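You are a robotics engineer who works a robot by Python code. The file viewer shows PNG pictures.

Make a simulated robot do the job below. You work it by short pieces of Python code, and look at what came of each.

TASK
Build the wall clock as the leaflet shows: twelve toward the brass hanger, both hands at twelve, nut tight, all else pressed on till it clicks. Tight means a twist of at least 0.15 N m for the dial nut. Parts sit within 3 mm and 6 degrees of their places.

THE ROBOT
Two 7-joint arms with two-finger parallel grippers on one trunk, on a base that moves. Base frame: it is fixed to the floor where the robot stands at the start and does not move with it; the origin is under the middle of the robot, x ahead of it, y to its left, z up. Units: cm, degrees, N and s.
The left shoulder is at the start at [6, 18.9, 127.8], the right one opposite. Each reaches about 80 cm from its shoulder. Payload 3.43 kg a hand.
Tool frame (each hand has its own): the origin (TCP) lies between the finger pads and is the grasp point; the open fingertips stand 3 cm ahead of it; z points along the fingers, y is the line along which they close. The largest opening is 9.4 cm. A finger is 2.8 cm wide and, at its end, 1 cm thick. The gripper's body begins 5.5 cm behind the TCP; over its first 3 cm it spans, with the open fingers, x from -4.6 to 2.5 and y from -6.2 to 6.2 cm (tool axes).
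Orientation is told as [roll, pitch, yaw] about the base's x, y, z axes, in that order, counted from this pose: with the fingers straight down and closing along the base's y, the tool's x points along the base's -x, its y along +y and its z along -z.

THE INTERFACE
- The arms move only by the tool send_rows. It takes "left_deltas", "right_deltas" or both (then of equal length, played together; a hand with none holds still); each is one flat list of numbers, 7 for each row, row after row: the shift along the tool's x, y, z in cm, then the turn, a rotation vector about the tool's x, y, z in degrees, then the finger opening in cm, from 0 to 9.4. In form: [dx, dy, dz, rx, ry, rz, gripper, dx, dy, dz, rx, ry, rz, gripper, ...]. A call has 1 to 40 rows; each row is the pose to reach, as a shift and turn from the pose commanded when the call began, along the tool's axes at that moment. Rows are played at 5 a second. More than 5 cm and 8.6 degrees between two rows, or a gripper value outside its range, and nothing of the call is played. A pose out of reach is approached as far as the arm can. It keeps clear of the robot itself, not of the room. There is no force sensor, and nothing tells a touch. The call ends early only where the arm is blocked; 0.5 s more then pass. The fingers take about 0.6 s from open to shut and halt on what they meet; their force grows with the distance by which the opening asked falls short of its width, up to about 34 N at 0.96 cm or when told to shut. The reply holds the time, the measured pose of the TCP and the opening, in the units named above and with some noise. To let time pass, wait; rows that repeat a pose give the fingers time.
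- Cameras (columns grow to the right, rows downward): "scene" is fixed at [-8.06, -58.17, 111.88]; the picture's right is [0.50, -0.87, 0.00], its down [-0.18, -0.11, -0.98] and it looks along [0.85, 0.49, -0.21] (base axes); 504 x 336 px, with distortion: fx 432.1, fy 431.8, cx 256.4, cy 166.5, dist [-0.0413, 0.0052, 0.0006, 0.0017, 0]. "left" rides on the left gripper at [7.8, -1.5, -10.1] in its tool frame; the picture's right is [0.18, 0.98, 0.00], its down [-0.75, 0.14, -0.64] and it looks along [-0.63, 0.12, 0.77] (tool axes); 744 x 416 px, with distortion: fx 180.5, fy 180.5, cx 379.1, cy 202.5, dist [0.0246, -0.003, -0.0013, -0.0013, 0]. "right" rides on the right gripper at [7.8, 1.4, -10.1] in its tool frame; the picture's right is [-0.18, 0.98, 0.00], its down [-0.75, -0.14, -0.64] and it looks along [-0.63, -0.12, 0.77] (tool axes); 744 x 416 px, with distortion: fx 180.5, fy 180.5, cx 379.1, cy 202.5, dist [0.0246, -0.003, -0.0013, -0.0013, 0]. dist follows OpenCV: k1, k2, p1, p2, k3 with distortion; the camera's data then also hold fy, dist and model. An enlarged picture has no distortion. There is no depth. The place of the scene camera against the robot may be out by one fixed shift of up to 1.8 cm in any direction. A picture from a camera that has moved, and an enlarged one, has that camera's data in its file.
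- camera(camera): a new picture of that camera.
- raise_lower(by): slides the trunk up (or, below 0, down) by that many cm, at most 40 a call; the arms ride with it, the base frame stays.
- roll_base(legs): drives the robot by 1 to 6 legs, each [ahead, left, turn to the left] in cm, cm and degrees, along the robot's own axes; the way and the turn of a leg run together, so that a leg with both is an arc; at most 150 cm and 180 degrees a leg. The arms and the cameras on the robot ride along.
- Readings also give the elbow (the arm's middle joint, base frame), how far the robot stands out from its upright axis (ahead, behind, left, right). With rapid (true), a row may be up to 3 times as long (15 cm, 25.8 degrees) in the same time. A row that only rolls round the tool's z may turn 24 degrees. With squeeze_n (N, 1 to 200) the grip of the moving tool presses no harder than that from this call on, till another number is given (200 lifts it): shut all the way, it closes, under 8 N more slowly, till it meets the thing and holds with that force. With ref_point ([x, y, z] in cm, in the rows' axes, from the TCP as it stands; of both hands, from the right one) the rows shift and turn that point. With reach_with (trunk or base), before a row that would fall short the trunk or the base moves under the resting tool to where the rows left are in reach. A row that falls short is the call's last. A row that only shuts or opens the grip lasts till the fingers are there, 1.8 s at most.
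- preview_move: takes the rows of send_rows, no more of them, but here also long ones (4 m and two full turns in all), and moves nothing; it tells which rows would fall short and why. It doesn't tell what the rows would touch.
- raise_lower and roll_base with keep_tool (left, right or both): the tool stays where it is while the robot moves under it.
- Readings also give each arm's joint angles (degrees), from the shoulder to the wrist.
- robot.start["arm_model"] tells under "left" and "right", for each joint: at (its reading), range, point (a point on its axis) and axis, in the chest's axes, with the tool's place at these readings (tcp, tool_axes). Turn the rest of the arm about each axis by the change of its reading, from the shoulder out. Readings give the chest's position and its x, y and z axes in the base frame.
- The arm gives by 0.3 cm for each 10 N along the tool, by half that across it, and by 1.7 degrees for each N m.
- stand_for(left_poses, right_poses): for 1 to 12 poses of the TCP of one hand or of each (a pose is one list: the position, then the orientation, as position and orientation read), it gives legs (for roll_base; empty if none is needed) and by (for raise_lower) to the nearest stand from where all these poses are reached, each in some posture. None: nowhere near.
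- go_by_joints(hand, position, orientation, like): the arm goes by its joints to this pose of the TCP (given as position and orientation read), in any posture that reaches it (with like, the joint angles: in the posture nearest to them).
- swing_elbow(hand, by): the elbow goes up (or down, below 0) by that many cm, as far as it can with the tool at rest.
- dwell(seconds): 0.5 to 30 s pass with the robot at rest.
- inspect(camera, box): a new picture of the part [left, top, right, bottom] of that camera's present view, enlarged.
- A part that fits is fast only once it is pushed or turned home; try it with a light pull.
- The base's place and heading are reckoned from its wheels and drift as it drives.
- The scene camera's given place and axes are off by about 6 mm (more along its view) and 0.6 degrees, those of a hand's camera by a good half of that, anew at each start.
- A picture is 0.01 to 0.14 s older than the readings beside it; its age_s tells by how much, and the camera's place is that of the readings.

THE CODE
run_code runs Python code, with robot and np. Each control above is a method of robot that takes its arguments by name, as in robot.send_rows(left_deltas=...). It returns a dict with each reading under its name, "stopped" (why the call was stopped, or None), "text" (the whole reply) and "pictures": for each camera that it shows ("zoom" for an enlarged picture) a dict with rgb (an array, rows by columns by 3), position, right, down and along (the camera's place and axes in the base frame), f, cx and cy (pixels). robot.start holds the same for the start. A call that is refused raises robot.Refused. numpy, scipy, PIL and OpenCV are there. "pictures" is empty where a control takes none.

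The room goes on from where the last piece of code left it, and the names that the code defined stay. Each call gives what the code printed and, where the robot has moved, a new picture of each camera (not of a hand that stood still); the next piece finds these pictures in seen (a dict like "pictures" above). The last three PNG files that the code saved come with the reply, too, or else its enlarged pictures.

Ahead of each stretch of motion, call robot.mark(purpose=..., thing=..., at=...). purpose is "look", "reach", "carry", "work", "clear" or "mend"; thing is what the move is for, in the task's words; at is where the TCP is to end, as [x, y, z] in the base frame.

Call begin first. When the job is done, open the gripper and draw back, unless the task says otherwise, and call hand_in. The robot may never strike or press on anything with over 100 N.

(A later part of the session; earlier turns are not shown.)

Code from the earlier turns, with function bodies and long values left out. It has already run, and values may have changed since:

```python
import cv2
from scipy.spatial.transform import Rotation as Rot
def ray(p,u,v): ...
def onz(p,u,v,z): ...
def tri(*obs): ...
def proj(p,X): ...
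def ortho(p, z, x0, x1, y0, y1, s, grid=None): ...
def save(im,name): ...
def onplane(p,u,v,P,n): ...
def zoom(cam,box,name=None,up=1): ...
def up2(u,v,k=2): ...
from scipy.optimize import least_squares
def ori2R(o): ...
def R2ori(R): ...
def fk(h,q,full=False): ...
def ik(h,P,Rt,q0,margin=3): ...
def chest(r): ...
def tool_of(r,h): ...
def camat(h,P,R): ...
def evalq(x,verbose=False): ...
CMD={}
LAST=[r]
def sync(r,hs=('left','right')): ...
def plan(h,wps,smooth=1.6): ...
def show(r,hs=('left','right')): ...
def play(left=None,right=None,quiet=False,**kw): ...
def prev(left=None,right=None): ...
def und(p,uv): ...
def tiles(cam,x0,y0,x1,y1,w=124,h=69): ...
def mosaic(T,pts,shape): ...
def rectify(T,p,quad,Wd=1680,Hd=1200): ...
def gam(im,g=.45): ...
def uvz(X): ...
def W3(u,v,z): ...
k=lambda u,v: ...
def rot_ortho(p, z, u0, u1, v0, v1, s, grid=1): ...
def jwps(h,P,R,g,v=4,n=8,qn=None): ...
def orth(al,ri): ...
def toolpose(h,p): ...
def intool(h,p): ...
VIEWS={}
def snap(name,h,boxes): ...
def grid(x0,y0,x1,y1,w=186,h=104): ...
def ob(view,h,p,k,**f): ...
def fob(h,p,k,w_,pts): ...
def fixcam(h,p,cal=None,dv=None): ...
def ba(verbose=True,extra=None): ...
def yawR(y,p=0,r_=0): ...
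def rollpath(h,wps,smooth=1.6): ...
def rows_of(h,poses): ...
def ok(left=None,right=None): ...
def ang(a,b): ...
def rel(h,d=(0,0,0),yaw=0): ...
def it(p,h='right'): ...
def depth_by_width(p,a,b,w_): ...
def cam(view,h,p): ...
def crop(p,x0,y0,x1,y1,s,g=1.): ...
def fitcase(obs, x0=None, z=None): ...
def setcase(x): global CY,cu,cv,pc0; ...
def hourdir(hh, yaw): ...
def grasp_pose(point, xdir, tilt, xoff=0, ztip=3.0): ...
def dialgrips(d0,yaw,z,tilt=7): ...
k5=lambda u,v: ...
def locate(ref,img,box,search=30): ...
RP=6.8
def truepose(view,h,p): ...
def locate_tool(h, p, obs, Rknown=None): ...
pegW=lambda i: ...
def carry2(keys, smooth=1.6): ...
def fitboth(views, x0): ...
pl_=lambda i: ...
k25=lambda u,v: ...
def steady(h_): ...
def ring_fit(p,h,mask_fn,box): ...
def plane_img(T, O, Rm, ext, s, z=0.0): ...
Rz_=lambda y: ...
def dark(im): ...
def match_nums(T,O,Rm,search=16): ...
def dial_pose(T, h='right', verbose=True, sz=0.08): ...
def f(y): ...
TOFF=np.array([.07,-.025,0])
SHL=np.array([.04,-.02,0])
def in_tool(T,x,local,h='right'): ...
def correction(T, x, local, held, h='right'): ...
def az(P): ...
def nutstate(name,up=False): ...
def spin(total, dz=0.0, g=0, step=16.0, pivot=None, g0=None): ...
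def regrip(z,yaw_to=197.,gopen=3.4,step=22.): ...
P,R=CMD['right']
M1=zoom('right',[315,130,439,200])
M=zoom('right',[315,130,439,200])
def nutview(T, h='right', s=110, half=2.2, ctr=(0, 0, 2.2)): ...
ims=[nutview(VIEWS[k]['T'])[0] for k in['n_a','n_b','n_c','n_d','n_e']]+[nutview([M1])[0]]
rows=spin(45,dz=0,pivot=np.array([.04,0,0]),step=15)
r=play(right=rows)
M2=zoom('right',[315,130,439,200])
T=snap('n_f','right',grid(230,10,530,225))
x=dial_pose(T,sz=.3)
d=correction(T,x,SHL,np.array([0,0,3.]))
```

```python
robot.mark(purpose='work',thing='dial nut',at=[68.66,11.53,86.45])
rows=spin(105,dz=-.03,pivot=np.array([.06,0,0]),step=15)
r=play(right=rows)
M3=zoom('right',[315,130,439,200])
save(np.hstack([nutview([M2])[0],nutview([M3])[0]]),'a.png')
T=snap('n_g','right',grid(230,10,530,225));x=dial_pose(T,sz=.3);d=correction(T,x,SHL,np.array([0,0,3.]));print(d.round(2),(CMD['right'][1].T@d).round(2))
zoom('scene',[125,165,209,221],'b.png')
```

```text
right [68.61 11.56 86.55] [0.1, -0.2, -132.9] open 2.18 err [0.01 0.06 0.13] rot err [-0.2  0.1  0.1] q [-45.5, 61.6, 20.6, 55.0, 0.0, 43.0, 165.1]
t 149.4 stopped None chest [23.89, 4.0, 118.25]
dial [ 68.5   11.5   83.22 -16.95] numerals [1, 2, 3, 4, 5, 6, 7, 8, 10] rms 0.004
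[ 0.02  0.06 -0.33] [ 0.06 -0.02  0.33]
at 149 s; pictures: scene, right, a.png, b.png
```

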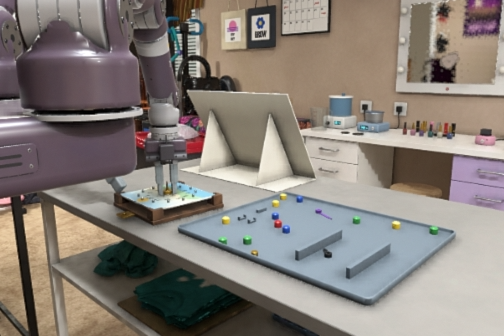

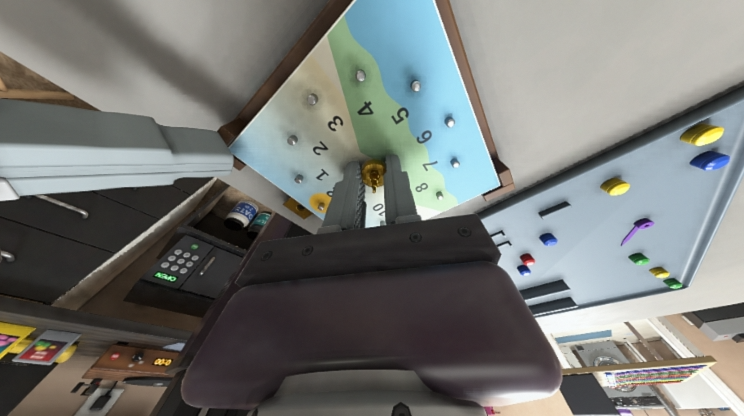

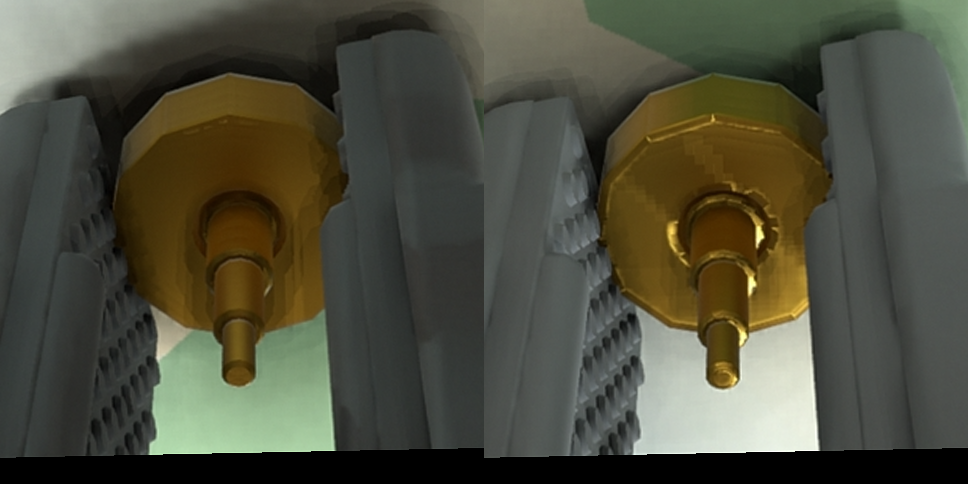

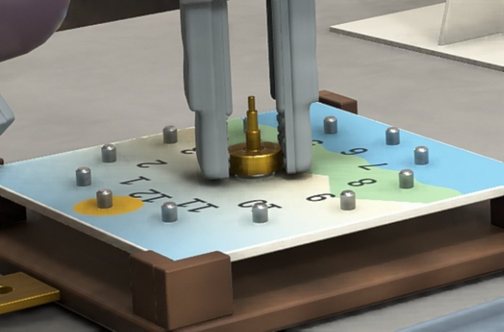

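```python
NC=np.array([68.62,11.53])
rows=regrip(86.5)
robot.mark(purpose='reach',thing='dial nut',at=[68.62,11.53,86.5])
r=play(right=rows)
P,R=CMD['right']
robot.mark(purpose='work',thing='dial nut',at=[68.62,11.53,86.45])
play(right=[(P,R,0)]*4,squeeze_n=13,quiet=False)
M1=zoom('right',[315,130,439,200])
rows=spin(135,dz=-.04,pivot=np.array([.05,0,0]),step=15)
r=play(right=rows)
M=zoom('right',[315,130,439,200]); save(np.hstack([nutview([M1])[0],nutview([M])[0]]),'a.png'); zoom('scene',[125,165,209,221],'b.png')
T=snap('n_h','right',grid(230,10,530,225));x=dial_pose(T,sz=.3);d=correction(T,x,SHL,np.array([0,0,3.]));print(d.round(2),(CMD['right'][1].T@d).round(2))
```

```text
right [68.54 11.57 86.54] [0.2, 0.0, -162.7] open 3.37 err [-0.08  0.04  0.04] rot err [-0.2 -0.1  0.3] q [-45.6, 61.8, 20.6, 54.7, -0.2, 42.9, -164.9]
t 153.5 stopped None chest [23.92, 4.04, 118.24]
right [68.5  11.54 86.57] [-0.2, -0.1, -163.0] open 2.28 err [-0.12  0.01  0.07] rot err [ 0.2  0.2 -0. ] q [-45.4, 61.7, 20.6, 54.8, 0.3, 43.0, -165.1]
t 155.0 stopped None chest [23.92, 4.04, 118.24]
right [68.55 11.55 86.53] [0.0, -0.1, 61.8] open 2.27 err [-0.14 -0.04  0.07] rot err [ 0.1 -0.  -0.2] q [-45.4, 61.6, 20.7, 54.9, 0.2, 42.7, -29.8]
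t 157.4 stopped None chest [23.94, 4.05, 118.24]
dial [ 68.52  11.61  83.2  -16.6 ] numerals [1, 4, 6, 7, 8, 9, 10, 11, 12] rms 0.006
[-0.01 -0.03 -0.22] [ 0.03 -0.01  0.22]
at 157 s; pictures: scene, right, a.png, b.png
```

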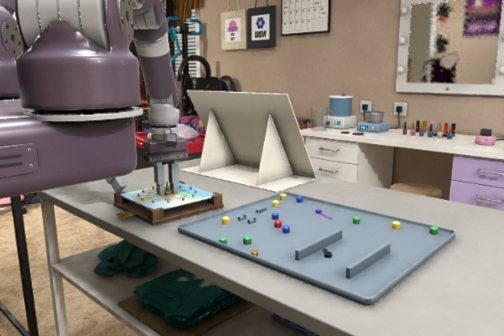

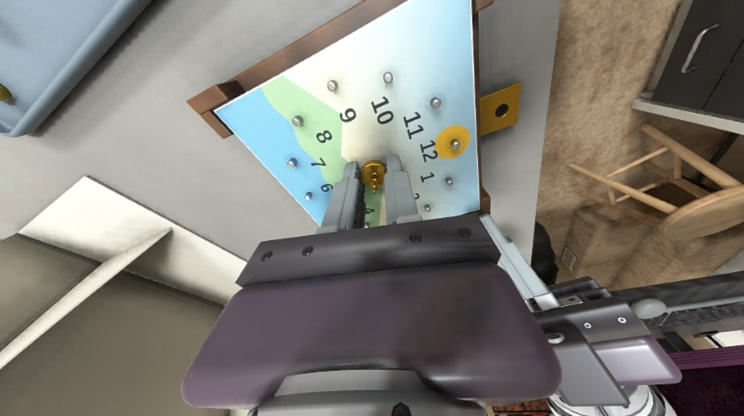

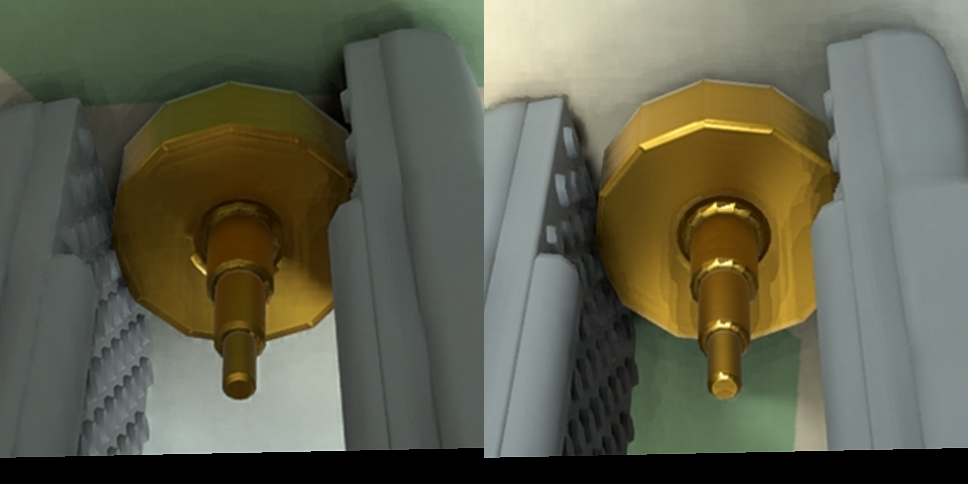

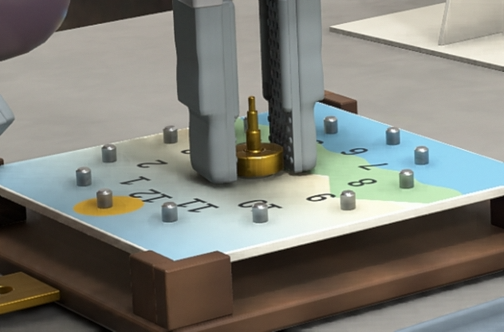

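```python
robot.mark(purpose='work',thing='dial nut',at=[68.62,11.53,86.45])
rows=spin(45,dz=0,pivot=np.array([.04,0,0]),step=12)
r=play(right=rows)
M2=zoom('right',[315,130,439,200])
save(np.hstack([nutview([M])[0],nutview([M2])[0]]),'a.png')
T=snap('n_i','right',grid(230,10,530,225));x=dial_pose(T,sz=.3);d=correction(T,x,SHL,np.array([0,0,3.]));print(d.round(2),(CMD['right'][1].T@d).round(2))
```

```text
right [68.66 11.52 86.43] [-0.1, 0.2, 17.0] open 2.16 err [-0.05 -0.05 -0.03] rot err [-0.2  0.2  0. ] q [-45.4, 62.0, 20.3, 54.4, 0.0, 43.4, 15.2]
t 158.8 stopped None chest [23.94, 4.04, 118.24]
dial [ 68.64  11.58  83.18 -17.34] numerals [1, 2, 3, 5, 8, 9, 10, 11, 12] rms 0.002
[-0.12 -0.03 -0.22] [0.12 0.01 0.22]
at 159 s; pictures: scene, right, a.png
```

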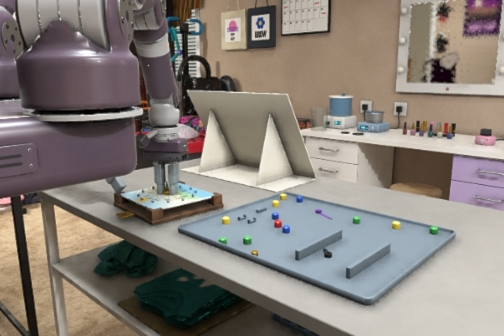

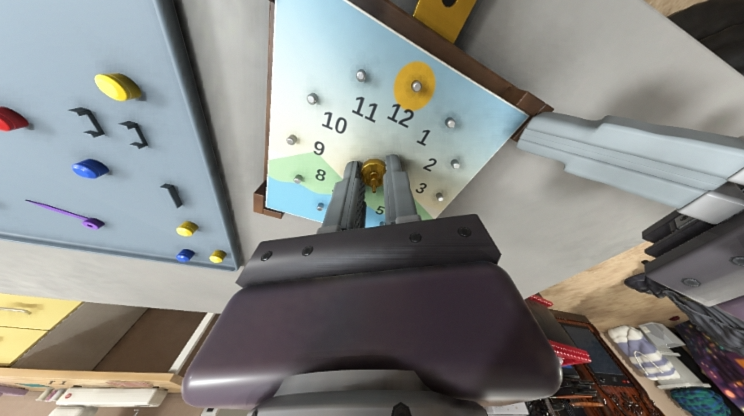

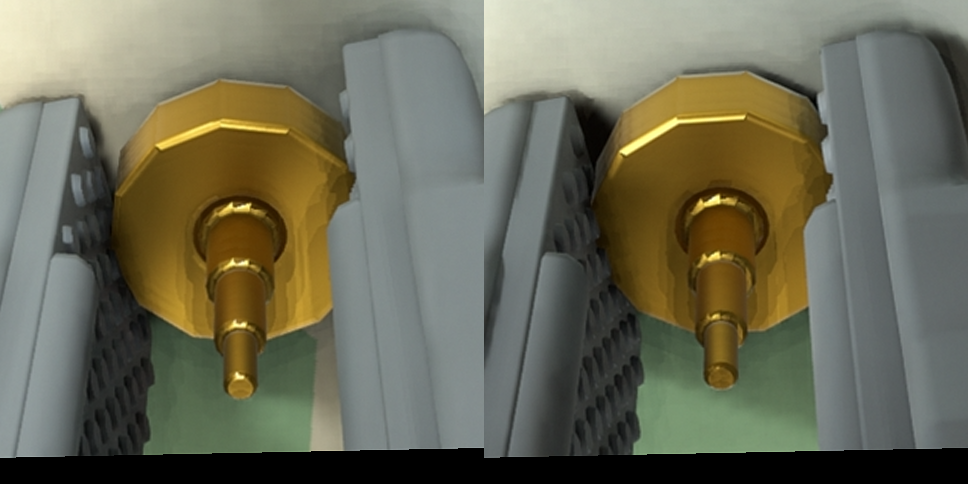

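```python
robot.mark(purpose='work',thing='dial nut',at=[68.62,11.53,86.45])
rows=spin(12,dz=0,pivot=np.array([.06,0,0]),step=6)
r=play(right=rows,squeeze_n=16)
M3=zoom('right',[315,130,439,200])
save(np.hstack([nutview([M2])[0],nutview([M3])[0]]),'a.png')
T=snap('n_j','right',grid(230,10,530,225));x=dial_pose(T,sz=.3);d=correction(T,x,SHL,np.array([0,0,3.]));print(d.round(2),(CMD['right'][1].T@d).round(2))
print(r['left_position'],r['right_orientation'])
```

```text
right [68.63 11.49 86.43] [-0.2, -0.1, 5.0] open 2.15 err [-0.08 -0.06 -0.03] rot err [-0.2 -0.1 -0. ] q [-45.5, 61.6, 20.6, 54.9, -0.3, 42.8, 27.4]
t 159.7 stopped None chest [23.93, 4.08, 118.38]
dial [ 68.43  11.55  83.24 -17.34] numerals [1, 2, 3, 8, 9, 10, 11, 12] rms 0.003
[-0.12  0.01 -0.21] [0.12 0.02 0.21]
[63.54, 23.72, 86.66] [-0.2, -0.1, 5.0]
at 160 s; pictures: scene, right, a.png
```

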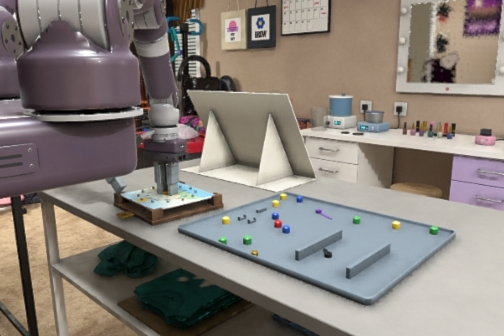

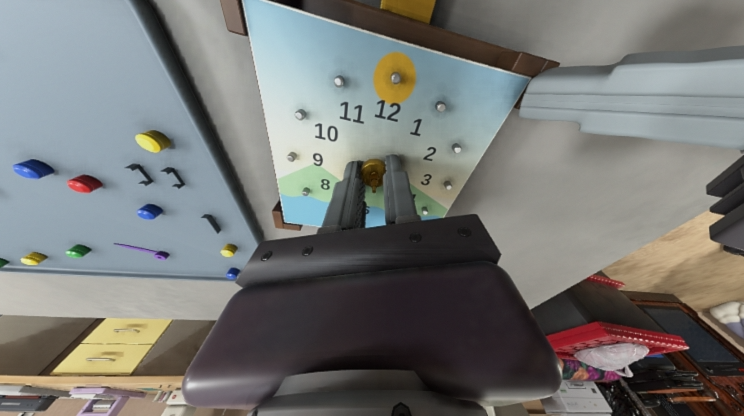

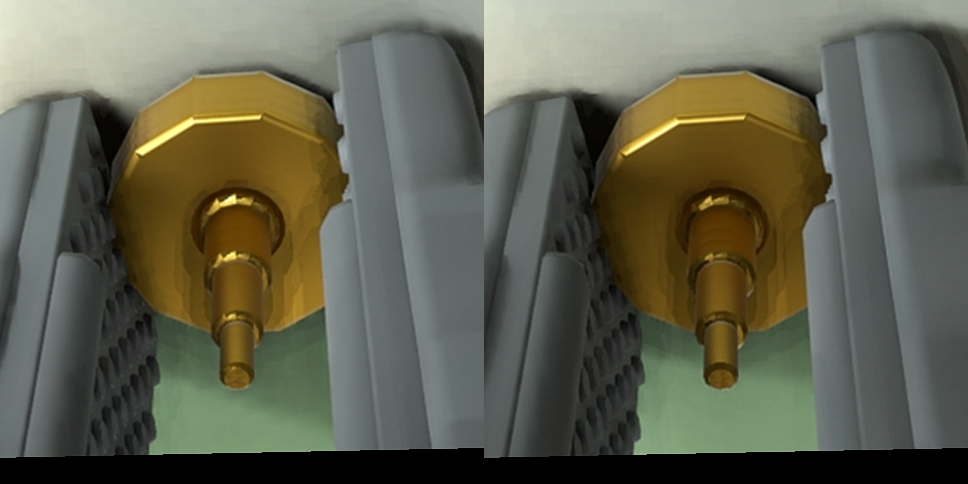

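```python
def nstep(a,name,sq=16,step=12):
    global Mlast
    robot.mark(purpose='work',thing='dial nut',at=[68.62,11.53,86.45])
    rows=spin(a,dz=0,pivot=np.array([.08,0,0]),step=step)
    r=play(right=rows,squeeze_n=sq)
    Mn=zoom('right',[315,130,439,200])
    save(np.hstack([nutview([Mlast])[0],nutview([Mn])[0]]),'a.png');Mlast=Mn
    T=snap(name,'right',grid(230,10,530,225));x=dial_pose(T,sz=.3);d=correction(T,x,SHL,np.array([0,0,3.]));print(d.round(2),(CMD['right'][1].T@d).round(2))
    print(r['left_position'],r['right_orientation'])
Mlast=M3
nstep(45,'n_k')
```

```text
right [68.65 11.47 86.42] [-0.2, 0.1, -40.1] open 2.15 err [-0.04 -0.02 -0.04] rot err [-0.1  0.2 -0.1] q [-45.4, 61.9, 20.4, 54.6, 0.0, 43.1, 72.2]
t 161.0 stopped None chest [23.91, 4.07, 118.37]
dial [ 68.47  11.49  83.18 -17.25] numerals [1, 2, 3, 4, 5, 7, 10, 11, 12] rms 0.002
[-0.12  0.04 -0.2 ] [ 0.12 -0.05  0.2 ]
[63.54, 23.72, 86.66] [-0.2, 0.1, -40.1]
at 161 s; pictures: scene, right, a.png
```

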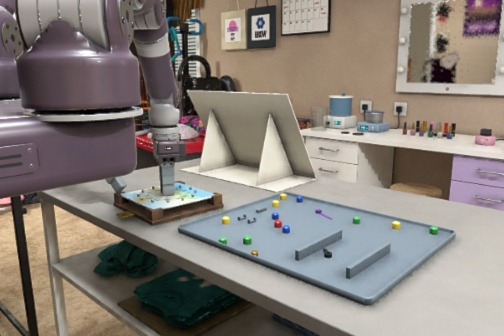

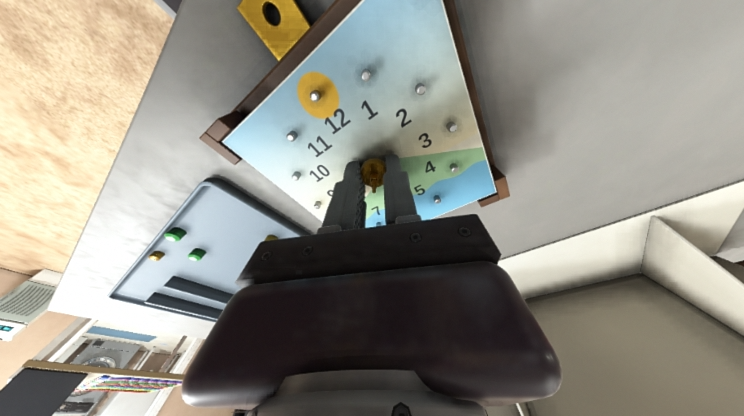

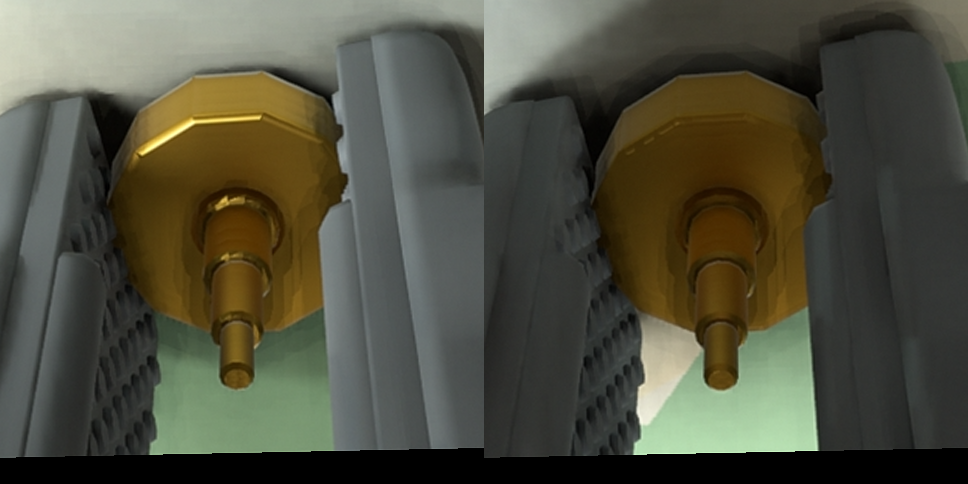

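```python
nstep(45,'n_l'); zoom('scene',[148,183,190,211],'b.png')
```

```text
right [68.64 11.47 86.44] [-0.1, -0.3, -85.1] open 2.15 err [-0.    0.   -0.02] rot err [-0.3  0.1 -0.1] q [-45.5, 61.8, 20.5, 54.7, -0.2, 43.2, 117.5]
t 162.3 stopped None chest [23.81, 4.07, 118.22]
dial [ 68.46  11.43  83.27 -17.26] numerals [1, 2, 3, 4, 5, 6, 11, 12] rms 0.006
[-0.04  0.09 -0.18] [ 0.09 -0.03  0.18]
[63.53, 23.72, 86.66] [-0.1, -0.3, -85.1]
at 162 s; pictures: scene, right, a.png, b.png
```

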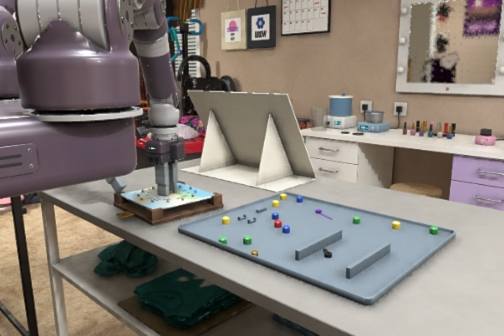

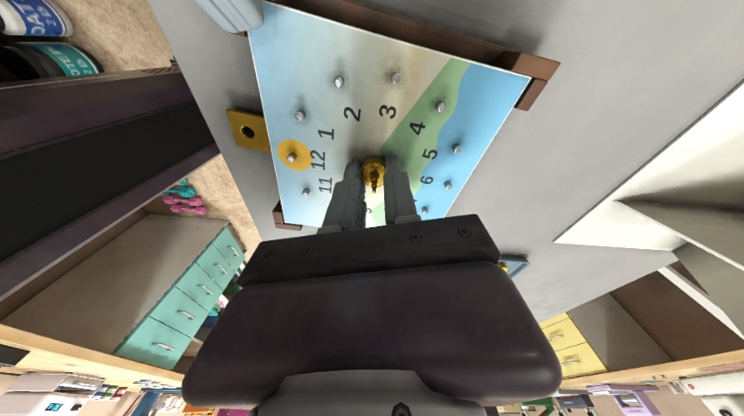

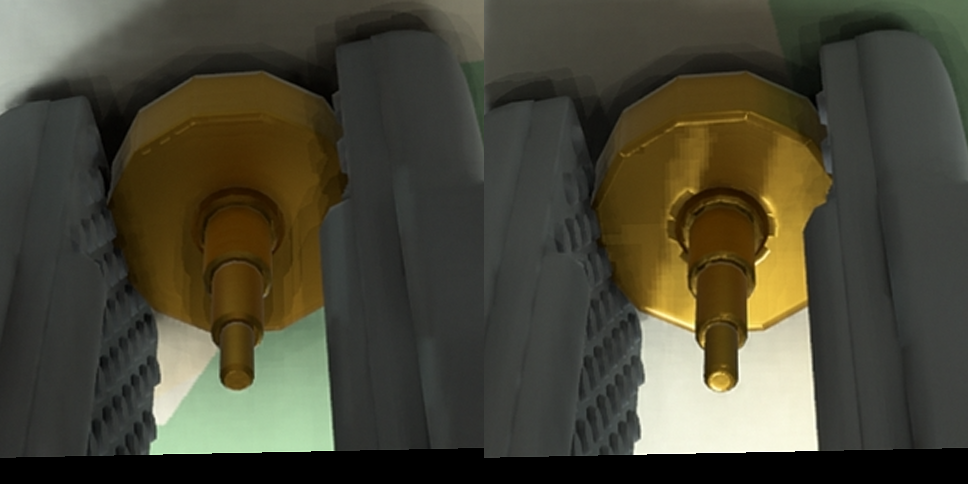

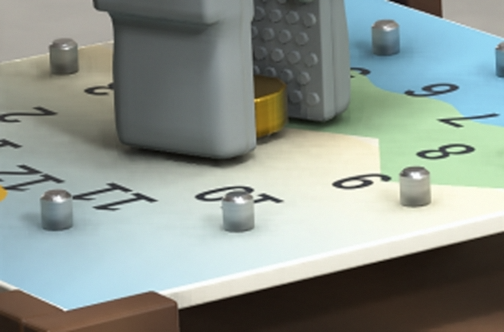

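```python
nstep(47,'n_m'); zoom('scene',[148,183,190,211],'b.png')
```

```text
right [68.59 11.46 86.4 ] [0.0, 0.0, -131.8] open 2.15 err [ 0.01 -0.03 -0.06] rot err [0.  0.  0.2] q [-45.4, 61.5, 20.8, 55.1, 0.0, 42.5, 164.0]
t 163.7 stopped None chest [23.81, 4.09, 118.23]
dial [ 68.56  11.37  83.25 -17.1 ] numerals [1, 2, 3, 4, 5, 6, 7, 8, 10] rms 0.003
[ 0.    0.06 -0.18] [ 0.04 -0.03  0.18]
[63.53, 23.72, 86.66] [0.0, 0.0, -131.8]
at 164 s; pictures: scene, right, a.png, b.png
```

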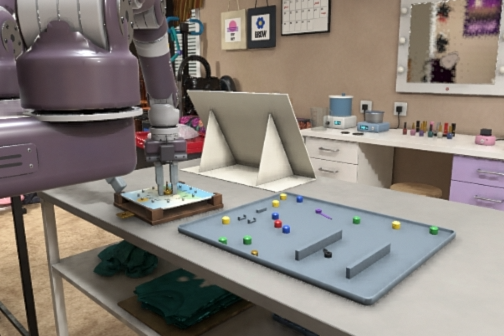

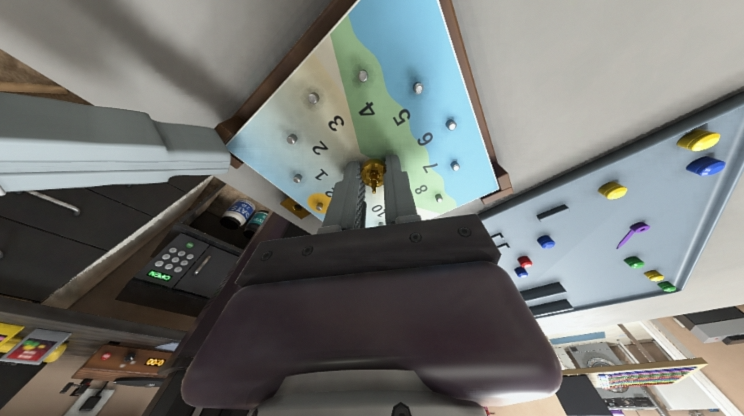

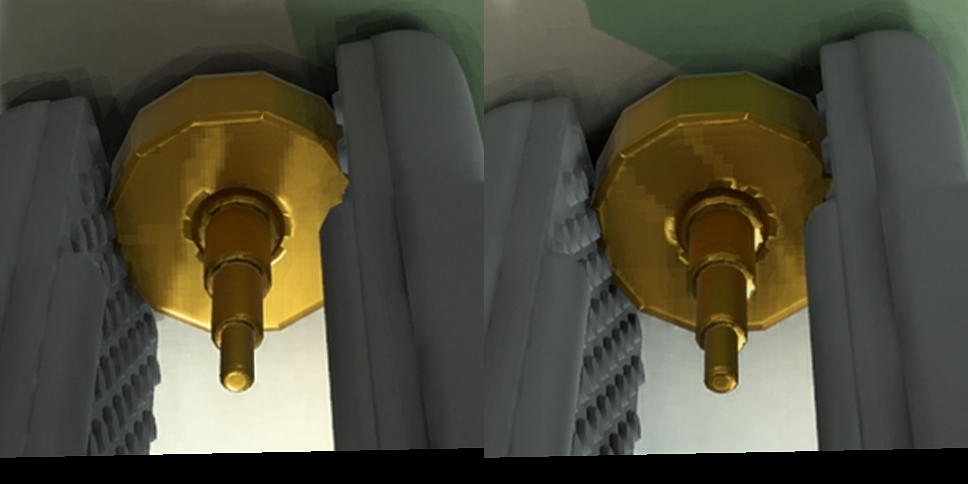

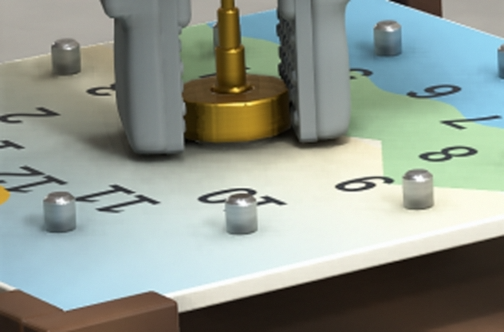

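```python
NC=np.array([68.58,11.5])
yw=R2ori(CMD['right'][1])[2];print(yw)
rows=regrip(86.48,yaw_to=yw+330)
robot.mark(purpose='reach',thing='dial nut',at=[68.58,11.5,86.48])
r=play(right=rows)
P,R=CMD['right']
robot.mark(purpose='work',thing='dial nut',at=[68.58,11.5,86.46])
play(right=[(P,R,0)]*4,squeeze_n=16,quiet=False)
Mlast=zoom('right',[315,130,439,200])
nstep(105,'n_n',step=15); zoom('scene',[148,183,190,211],'b.png')
```

```text
-132.0
right [68.42 11.5  86.53] [0.1, -0.4, -161.9] open 3.37 err [-0.16  0.    0.05] rot err [-0.2  0.3  0.1] q [-45.5, 61.5, 20.7, 55.1, 0.0, 42.8, -165.9]
t 167.9 stopped None chest [23.83, 4.1, 118.22]
right [68.4  11.5  86.54] [0.1, -0.3, -162.0] open 2.3 err [-0.18  0.    0.06] rot err [-0.2  0.3  0. ] q [-45.5, 61.4, 20.8, 55.2, -0.1, 42.7, -165.8]
t 169.5 stopped None chest [23.83, 4.09, 118.22]
right [68.54 11.7  86.35] [0.1, -0.2, 92.9] open 2.27 err [-0.11  0.1  -0.13] rot err [ 0.2  0.1 -0.1] q [-45.5, 61.8, 20.6, 54.9, 0.3, 42.7, -60.8]
t 171.5 stopped None chest [23.84, 4.12, 118.23]
dial [ 68.38  11.53  83.15 -17.31] numerals [5, 6, 7, 8, 9, 10, 11, 12] rms 0.001
[-0.04 -0.17 -0.2 ] [0.17 0.05 0.2 ]
[63.54, 23.73, 86.66] [0.1, -0.2, 92.9]
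at 171 s; pictures: scene, right, a.png, b.png
```

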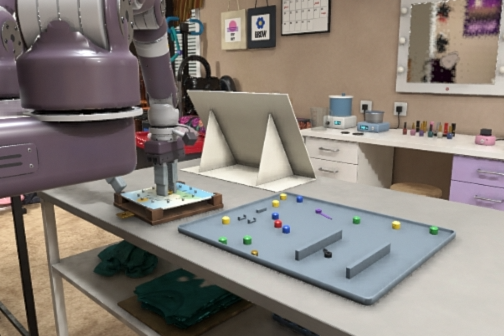

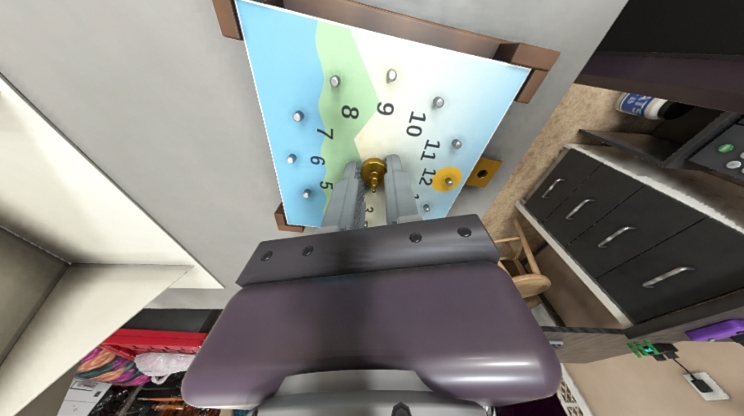

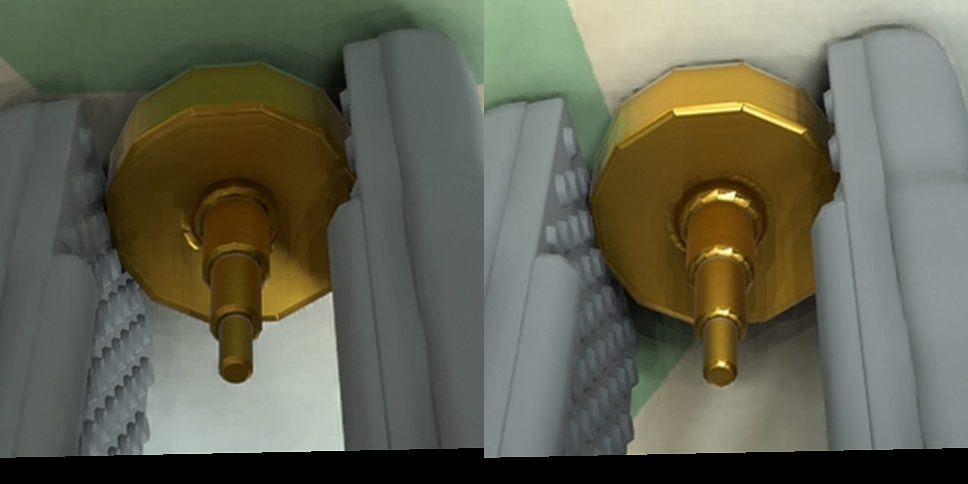

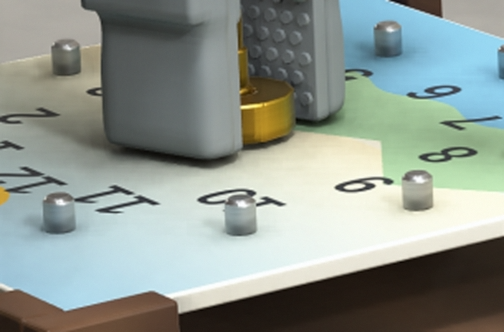

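```python
def nstep(a,name,sq=16,step=12,px=.15,dz=0):
    global Mlast
    robot.mark(purpose='work',thing='dial nut',at=[68.58,11.5,86.45])
    rows=spin(a,dz=dz,pivot=np.array([px,0,0]),step=step)
    r=play(right=rows,squeeze_n=sq)
    Mn=zoom('right',[315,130,439,200])
    save(np.hstack([nutview([Mlast])[0],nutview([Mn])[0]]),'a.png');Mlast=Mn
    T=snap(name,'right',grid(230,10,530,225));x=dial_pose(T,sz=.3);d=correction(T,x,SHL,np.array([0,0,3.]));print(d.round(2),(CMD['right'][1].T@d).round(2))
    print(r['left_position'],r['right_orientation'])
nstep(75,'n_o',step=15,dz=-.04); zoom('scene',[148,183,190,211],'b.png')
```

```text
right [68.6  11.52 86.42] [0.2, 0.2, 18.3] open 2.16 err [-0.2   0.02 -0.02] rot err [0.1 0.3 0.3] q [-45.2, 61.9, 20.5, 54.8, 0.4, 42.8, 13.4]
t 173.0 stopped None chest [23.88, 4.18, 118.27]
dial [ 68.49  11.6   83.17 -18.02] numerals [1, 2, 3, 5, 8, 9, 10, 11, 12] rms 0.001
[-0.09  0.02 -0.19] [0.07 0.05 0.19]
[63.53, 23.73, 86.66] [0.2, 0.2, 18.3]
at 173 s; pictures: scene, right, a.png, b.png
```

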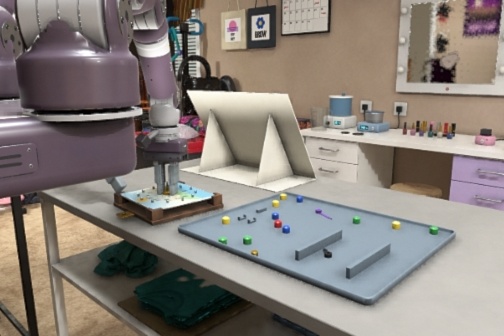

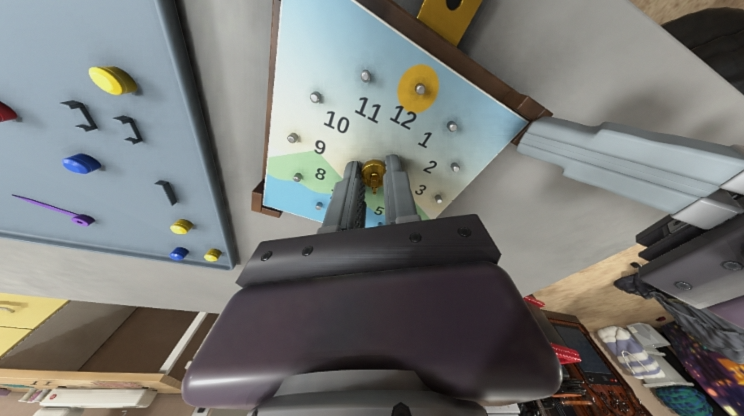

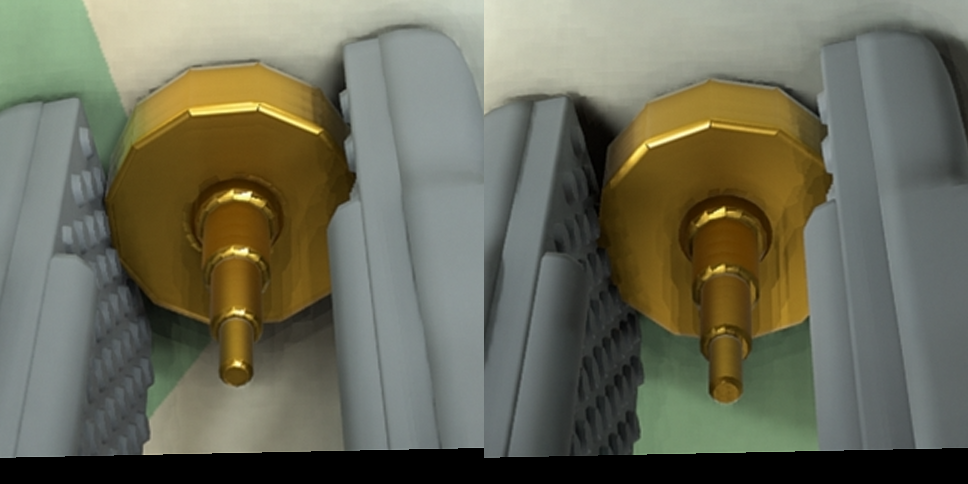

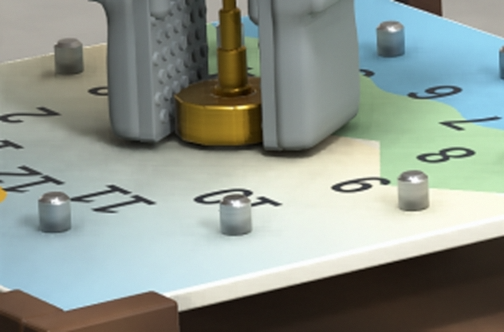

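```python
nstep(10,'n_p',step=5,px=.07); zoom('scene',[108,160,228,240],'b.png')
```

```text
right [68.71 11.46 86.45] [0.1, 0.5, 8.2] open 2.23 err [-0.1  -0.03  0.01] rot err [0.  0.5 0.2] q [-45.3, 62.3, 20.1, 54.4, 0.4, 43.4, 23.5]
t 173.9 stopped None chest [23.91, 4.14, 118.27]
dial [ 68.57  11.64  83.24 -18.15] numerals [1, 2, 3, 8, 9, 10, 11, 12] rms 0.002
[-0.15  0.01 -0.19] [0.14 0.03 0.19]
[63.54, 23.72, 86.66] [0.1, 0.5, 8.2]
at 174 s; pictures: scene, right, a.png, b.png
```

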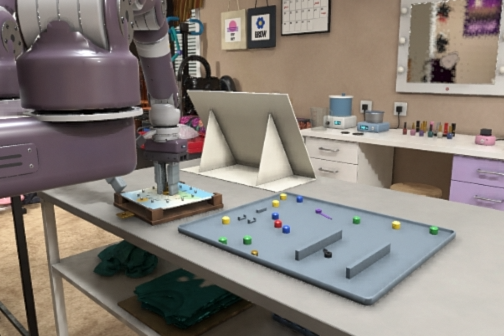

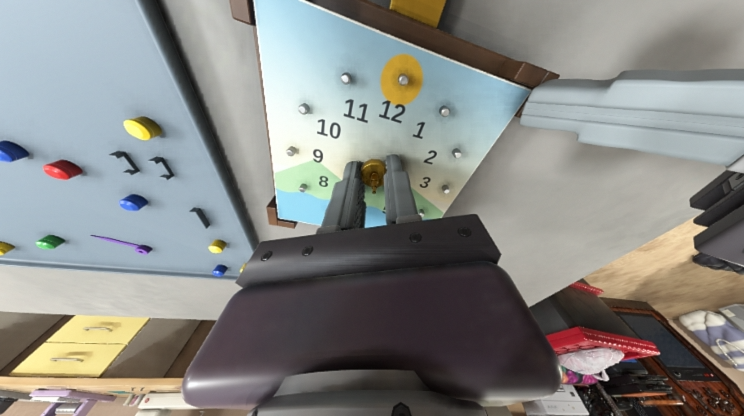

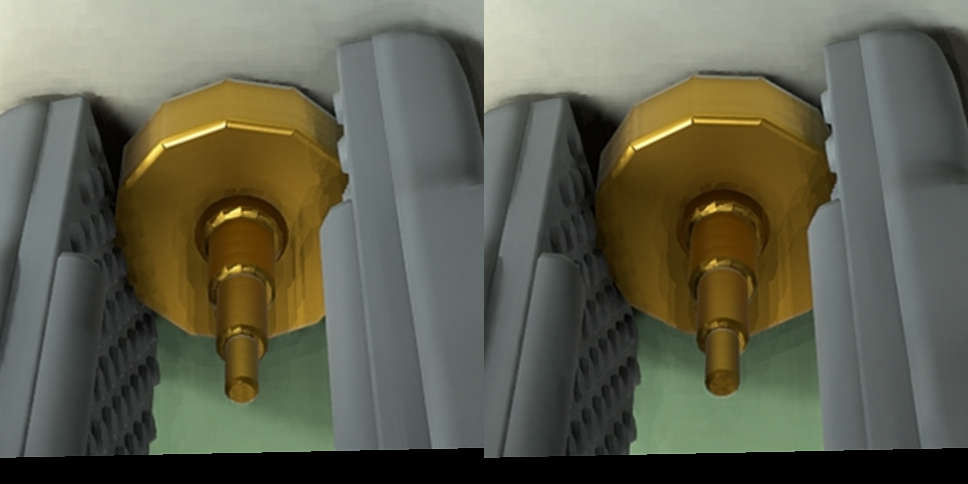

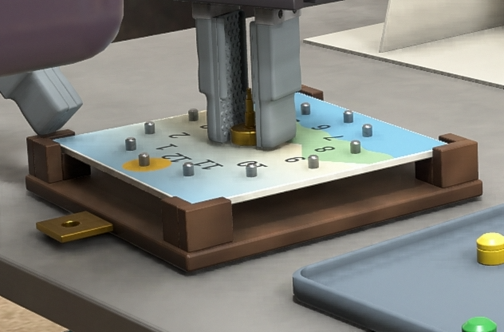

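```python
nstep(18,'n_q',sq=24,step=5,px=.1); zoom('scene',[108,160,228,240],'b.png')
print(LAST[0]['right_joint angles'])
```

```text
right [68.73 11.43 86.42] [-0.1, 0.2, -9.9] open 2.3 err [-0.07 -0.03 -0.02] rot err [-0.1  0.2  0.1] q [-45.3, 62.2, 20.2, 54.5, 0.0, 43.2, 41.9]
t 175.4 stopped None chest [23.9, 4.14, 118.27]
dial [ 68.58  11.55  83.29 -17.94] numerals [1, 2, 3, 4, 6, 9, 10, 11, 12] rms 0.001
[-0.17  0.05 -0.17] [0.18 0.02 0.17]
[63.54, 23.73, 86.66] [-0.1, 0.2, -9.9]
[-45.3, 62.2, 20.2, 54.5, 0.0, 43.2, 41.9]
at 175 s; pictures: scene, right, a.png, b.png
```

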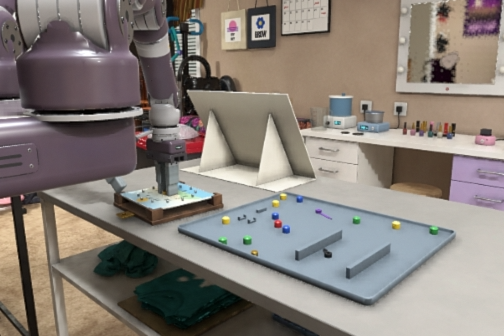

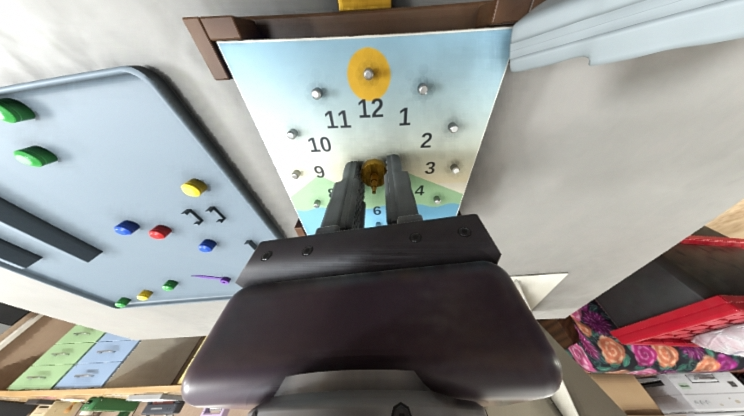

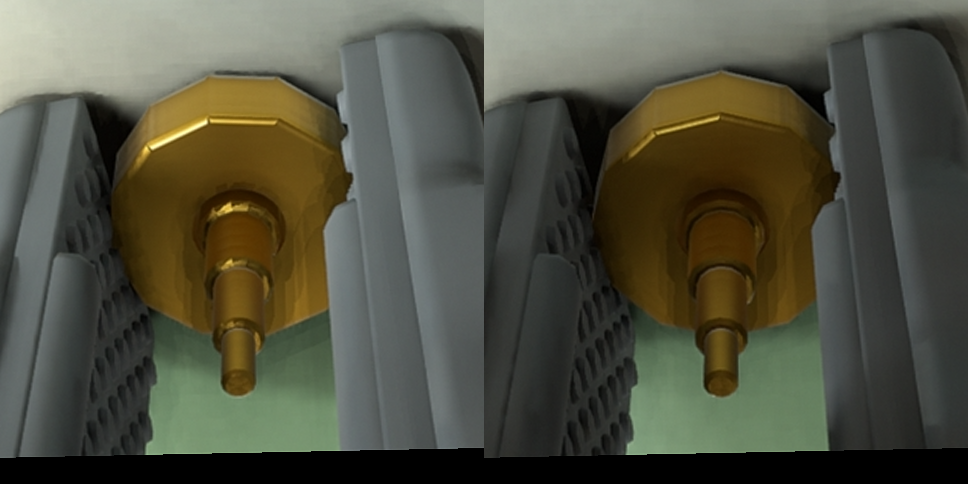

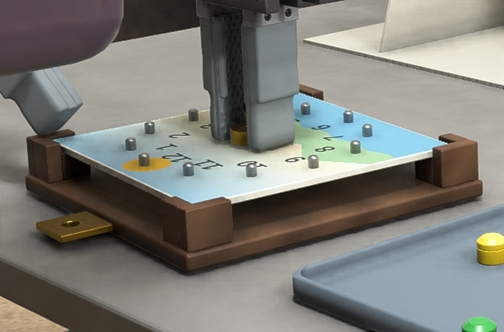

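```python
nstep(32,'n_r',sq=32,step=6,px=.1); zoom('scene',[108,160,228,240],'b.png')
print(LAST[0]['right_joint angles'])
```

```text
right [68.74 11.37 86.3 ] [-0.2, 0.1, -41.6] open 2.15 err [-0.04 -0.04 -0.14] rot err [-0.1  0.2  0.4] q [-45.2, 61.8, 20.5, 55.0, 0.2, 42.8, 73.3]
t 177.6 stopped None chest [23.89, 4.14, 118.27]
dial [ 68.4   11.55  83.25 -18.46] numerals [1, 2, 3, 4, 5, 7, 10, 11, 12] rms 0.002
[-0.18  0.13 -0.18] [ 0.22 -0.02  0.18]
[63.54, 23.73, 86.66] [-0.2, 0.1, -41.6]
[-45.2, 61.8, 20.5, 55.0, 0.2, 42.8, 73.3]
at 178 s; pictures: scene, right, a.png, b.png
```

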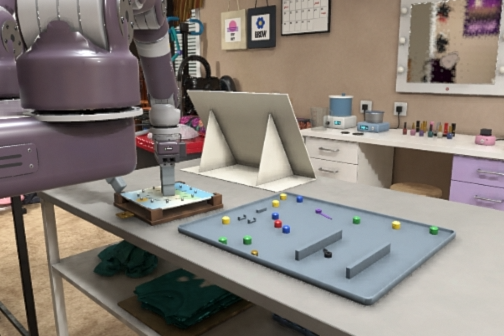

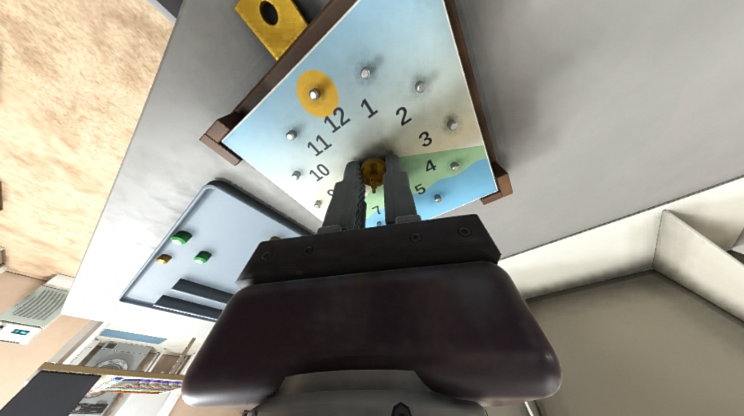

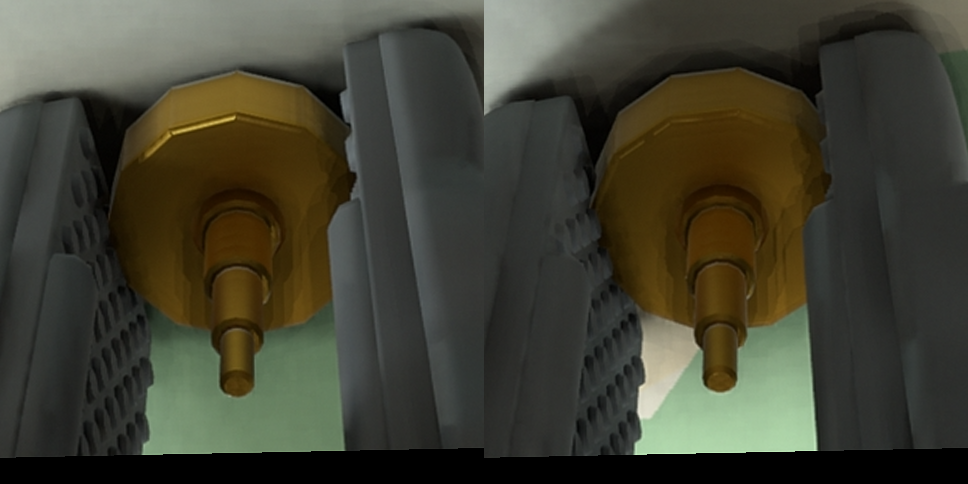

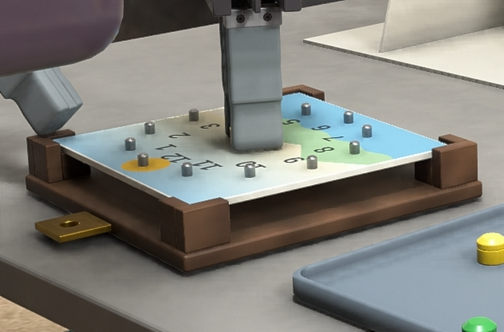

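```python
FB=[[0,240,140,340],[60,315,200,415],[0,0,160,120],[600,200,744,300],[100,160,240,310]]
A=[robot.inspect(camera='right',box=b)['pictures']['zoom'] for b in FB]
r0=LAST[0]
P,R=CMD['right']
robot.mark(purpose='clear',thing='dial nut',at=[float(v) for v in P])
r=play(right=[(P,R,3.4)]*2)
B=[robot.inspect(camera='right',box=b)['pictures']['zoom'] for b in FB]
T=snap('n_s','right',grid(230,10,530,225));x=dial_pose(T,sz=.3)
def rays(c,pts):
    d=(pts[:,0:1]-c['cx'])/c['f']*c['right']+(pts[:,1:2]-c['cy'])/c['f']*c['down']+c['along'];return d/np.linalg.norm(d,axis=1)[:,None]
DA=[];DB=[]
for a,b in zip(A[:4],B[:4]):
    ga=cv2.cvtColor(a['rgb'],cv2.COLOR_RGB2GRAY);gb=cv2.cvtColor(b['rgb'],cv2.COLOR_RGB2GRAY)
    p0=cv2.goodFeaturesToTrack(ga,60,.05,12)
    if p0 is None: continue
    p1,st,er=cv2.calcOpticalFlowPyrLK(ga,gb,p0,None,winSize=(31,31),maxLevel=3)
    k=st.ravel()==1
    ca=it(a,'right');cb=it(b,'right')
    DA.append(rays(ca,p0[k,0]));DB.append(rays(cb,p1[k,0]));print(k.sum(),np.median(p1[k,0]-p0[k,0],0))
DA=np.vstack(DA);DB=np.vstack(DB)
s=least_squares(lambda w:((Rot.from_rotvec(np.radians(w)).apply(DB)-DA)/.0005).ravel(),np.zeros(3),loss='cauchy')
print('tool turn on release (deg, tool axes)',s.x.round(3),'med res',np.median(abs(s.fun))*.0005)
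save(nutview([zoom('right',[315,130,439,200])])[0],'a.png')
```

```text
right [68.8  11.34 86.53] [-0.1, 0.1, -42.1] open 3.45 err [ 0.02 -0.07  0.09] rot err [-0.   0.1 -0.1] q [-45.2, 62.0, 20.2, 54.6, 0.2, 43.3, 73.9]
t 178.4 stopped None chest [23.9, 4.14, 118.28]
dial [ 68.42  11.45  83.14 -18.38] numerals [1, 2, 3, 4, 7, 10, 11, 12] rms 0.002
51 [28.260254   0.8087158]
60 [22.006027  -2.7773666]
19 [22.019676 14.547821]
9 [ 9.858215  -7.2937775]
tool turn on release (deg, tool axes) [0.129 0.002 0.528] med res 0.00016042853342557173
at 178 s; pictures: scene, right, a.png
```

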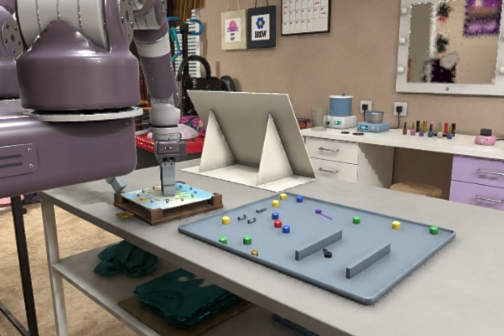

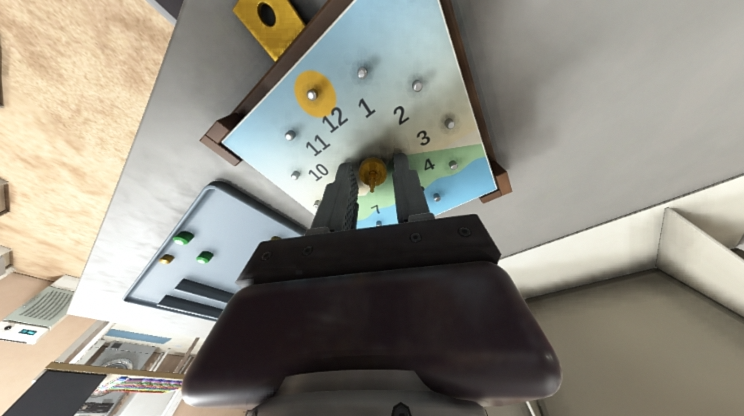

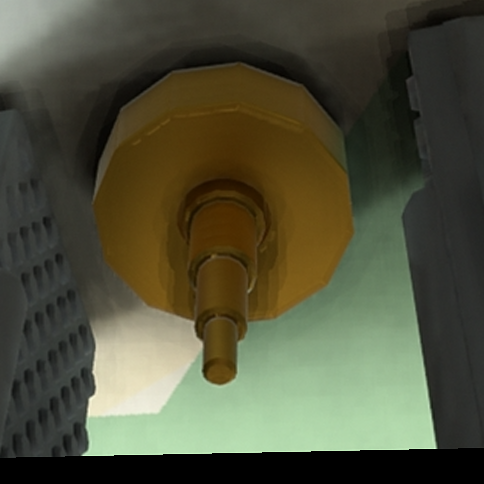

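```python
names=['n_a','n_b','n_c','n_d','n_e','n_f','n_g','n_h','n_i','n_j','n_k','n_l','n_m','n_n','n_o','n_p','n_q','n_r','n_s']
DP={}
setcase([68.5,11.52,-17.5])
for k in names: DP[k]=dial_pose(VIEWS[k]['T'],sz=.3,verbose=False)
def pegloc(hh): return np.r_[TOFF[:2],0]+RP*hourdir(hh,0)
def pegtile(k,hh,z,ext=.8,s=120):
    x=DP[k];C=[fixcam('right',t) for t in VIEWS[k]['T']];Rm=Rz_(x[3])
    im=plane_img(C,x[:3]+Rm@pegloc(hh),Rm,ext,s,z).copy();n=im.shape[0]//2
    cv2.circle(im,(n,n),int(.3*s),(255,0,0),1);cv2.drawMarker(im,(n,n),(255,0,0),cv2.MARKER_CROSS,10,1);return im
rowsI=[]
for k,hs in [('n_q',[10,11,12,1,2,3]),('n_l',[1,2,3,4,5,6]),('n_c',[3,4,5,6,7,8]),('n_n',[6,7,8,9,10,11])]:
    rowsI.append(np.hstack([pegtile(k,h_,.6) for h_ in hs]))
save(np.vstack(rowsI),'a.png')
```

```text
at 178 s; pictures: a.png
```

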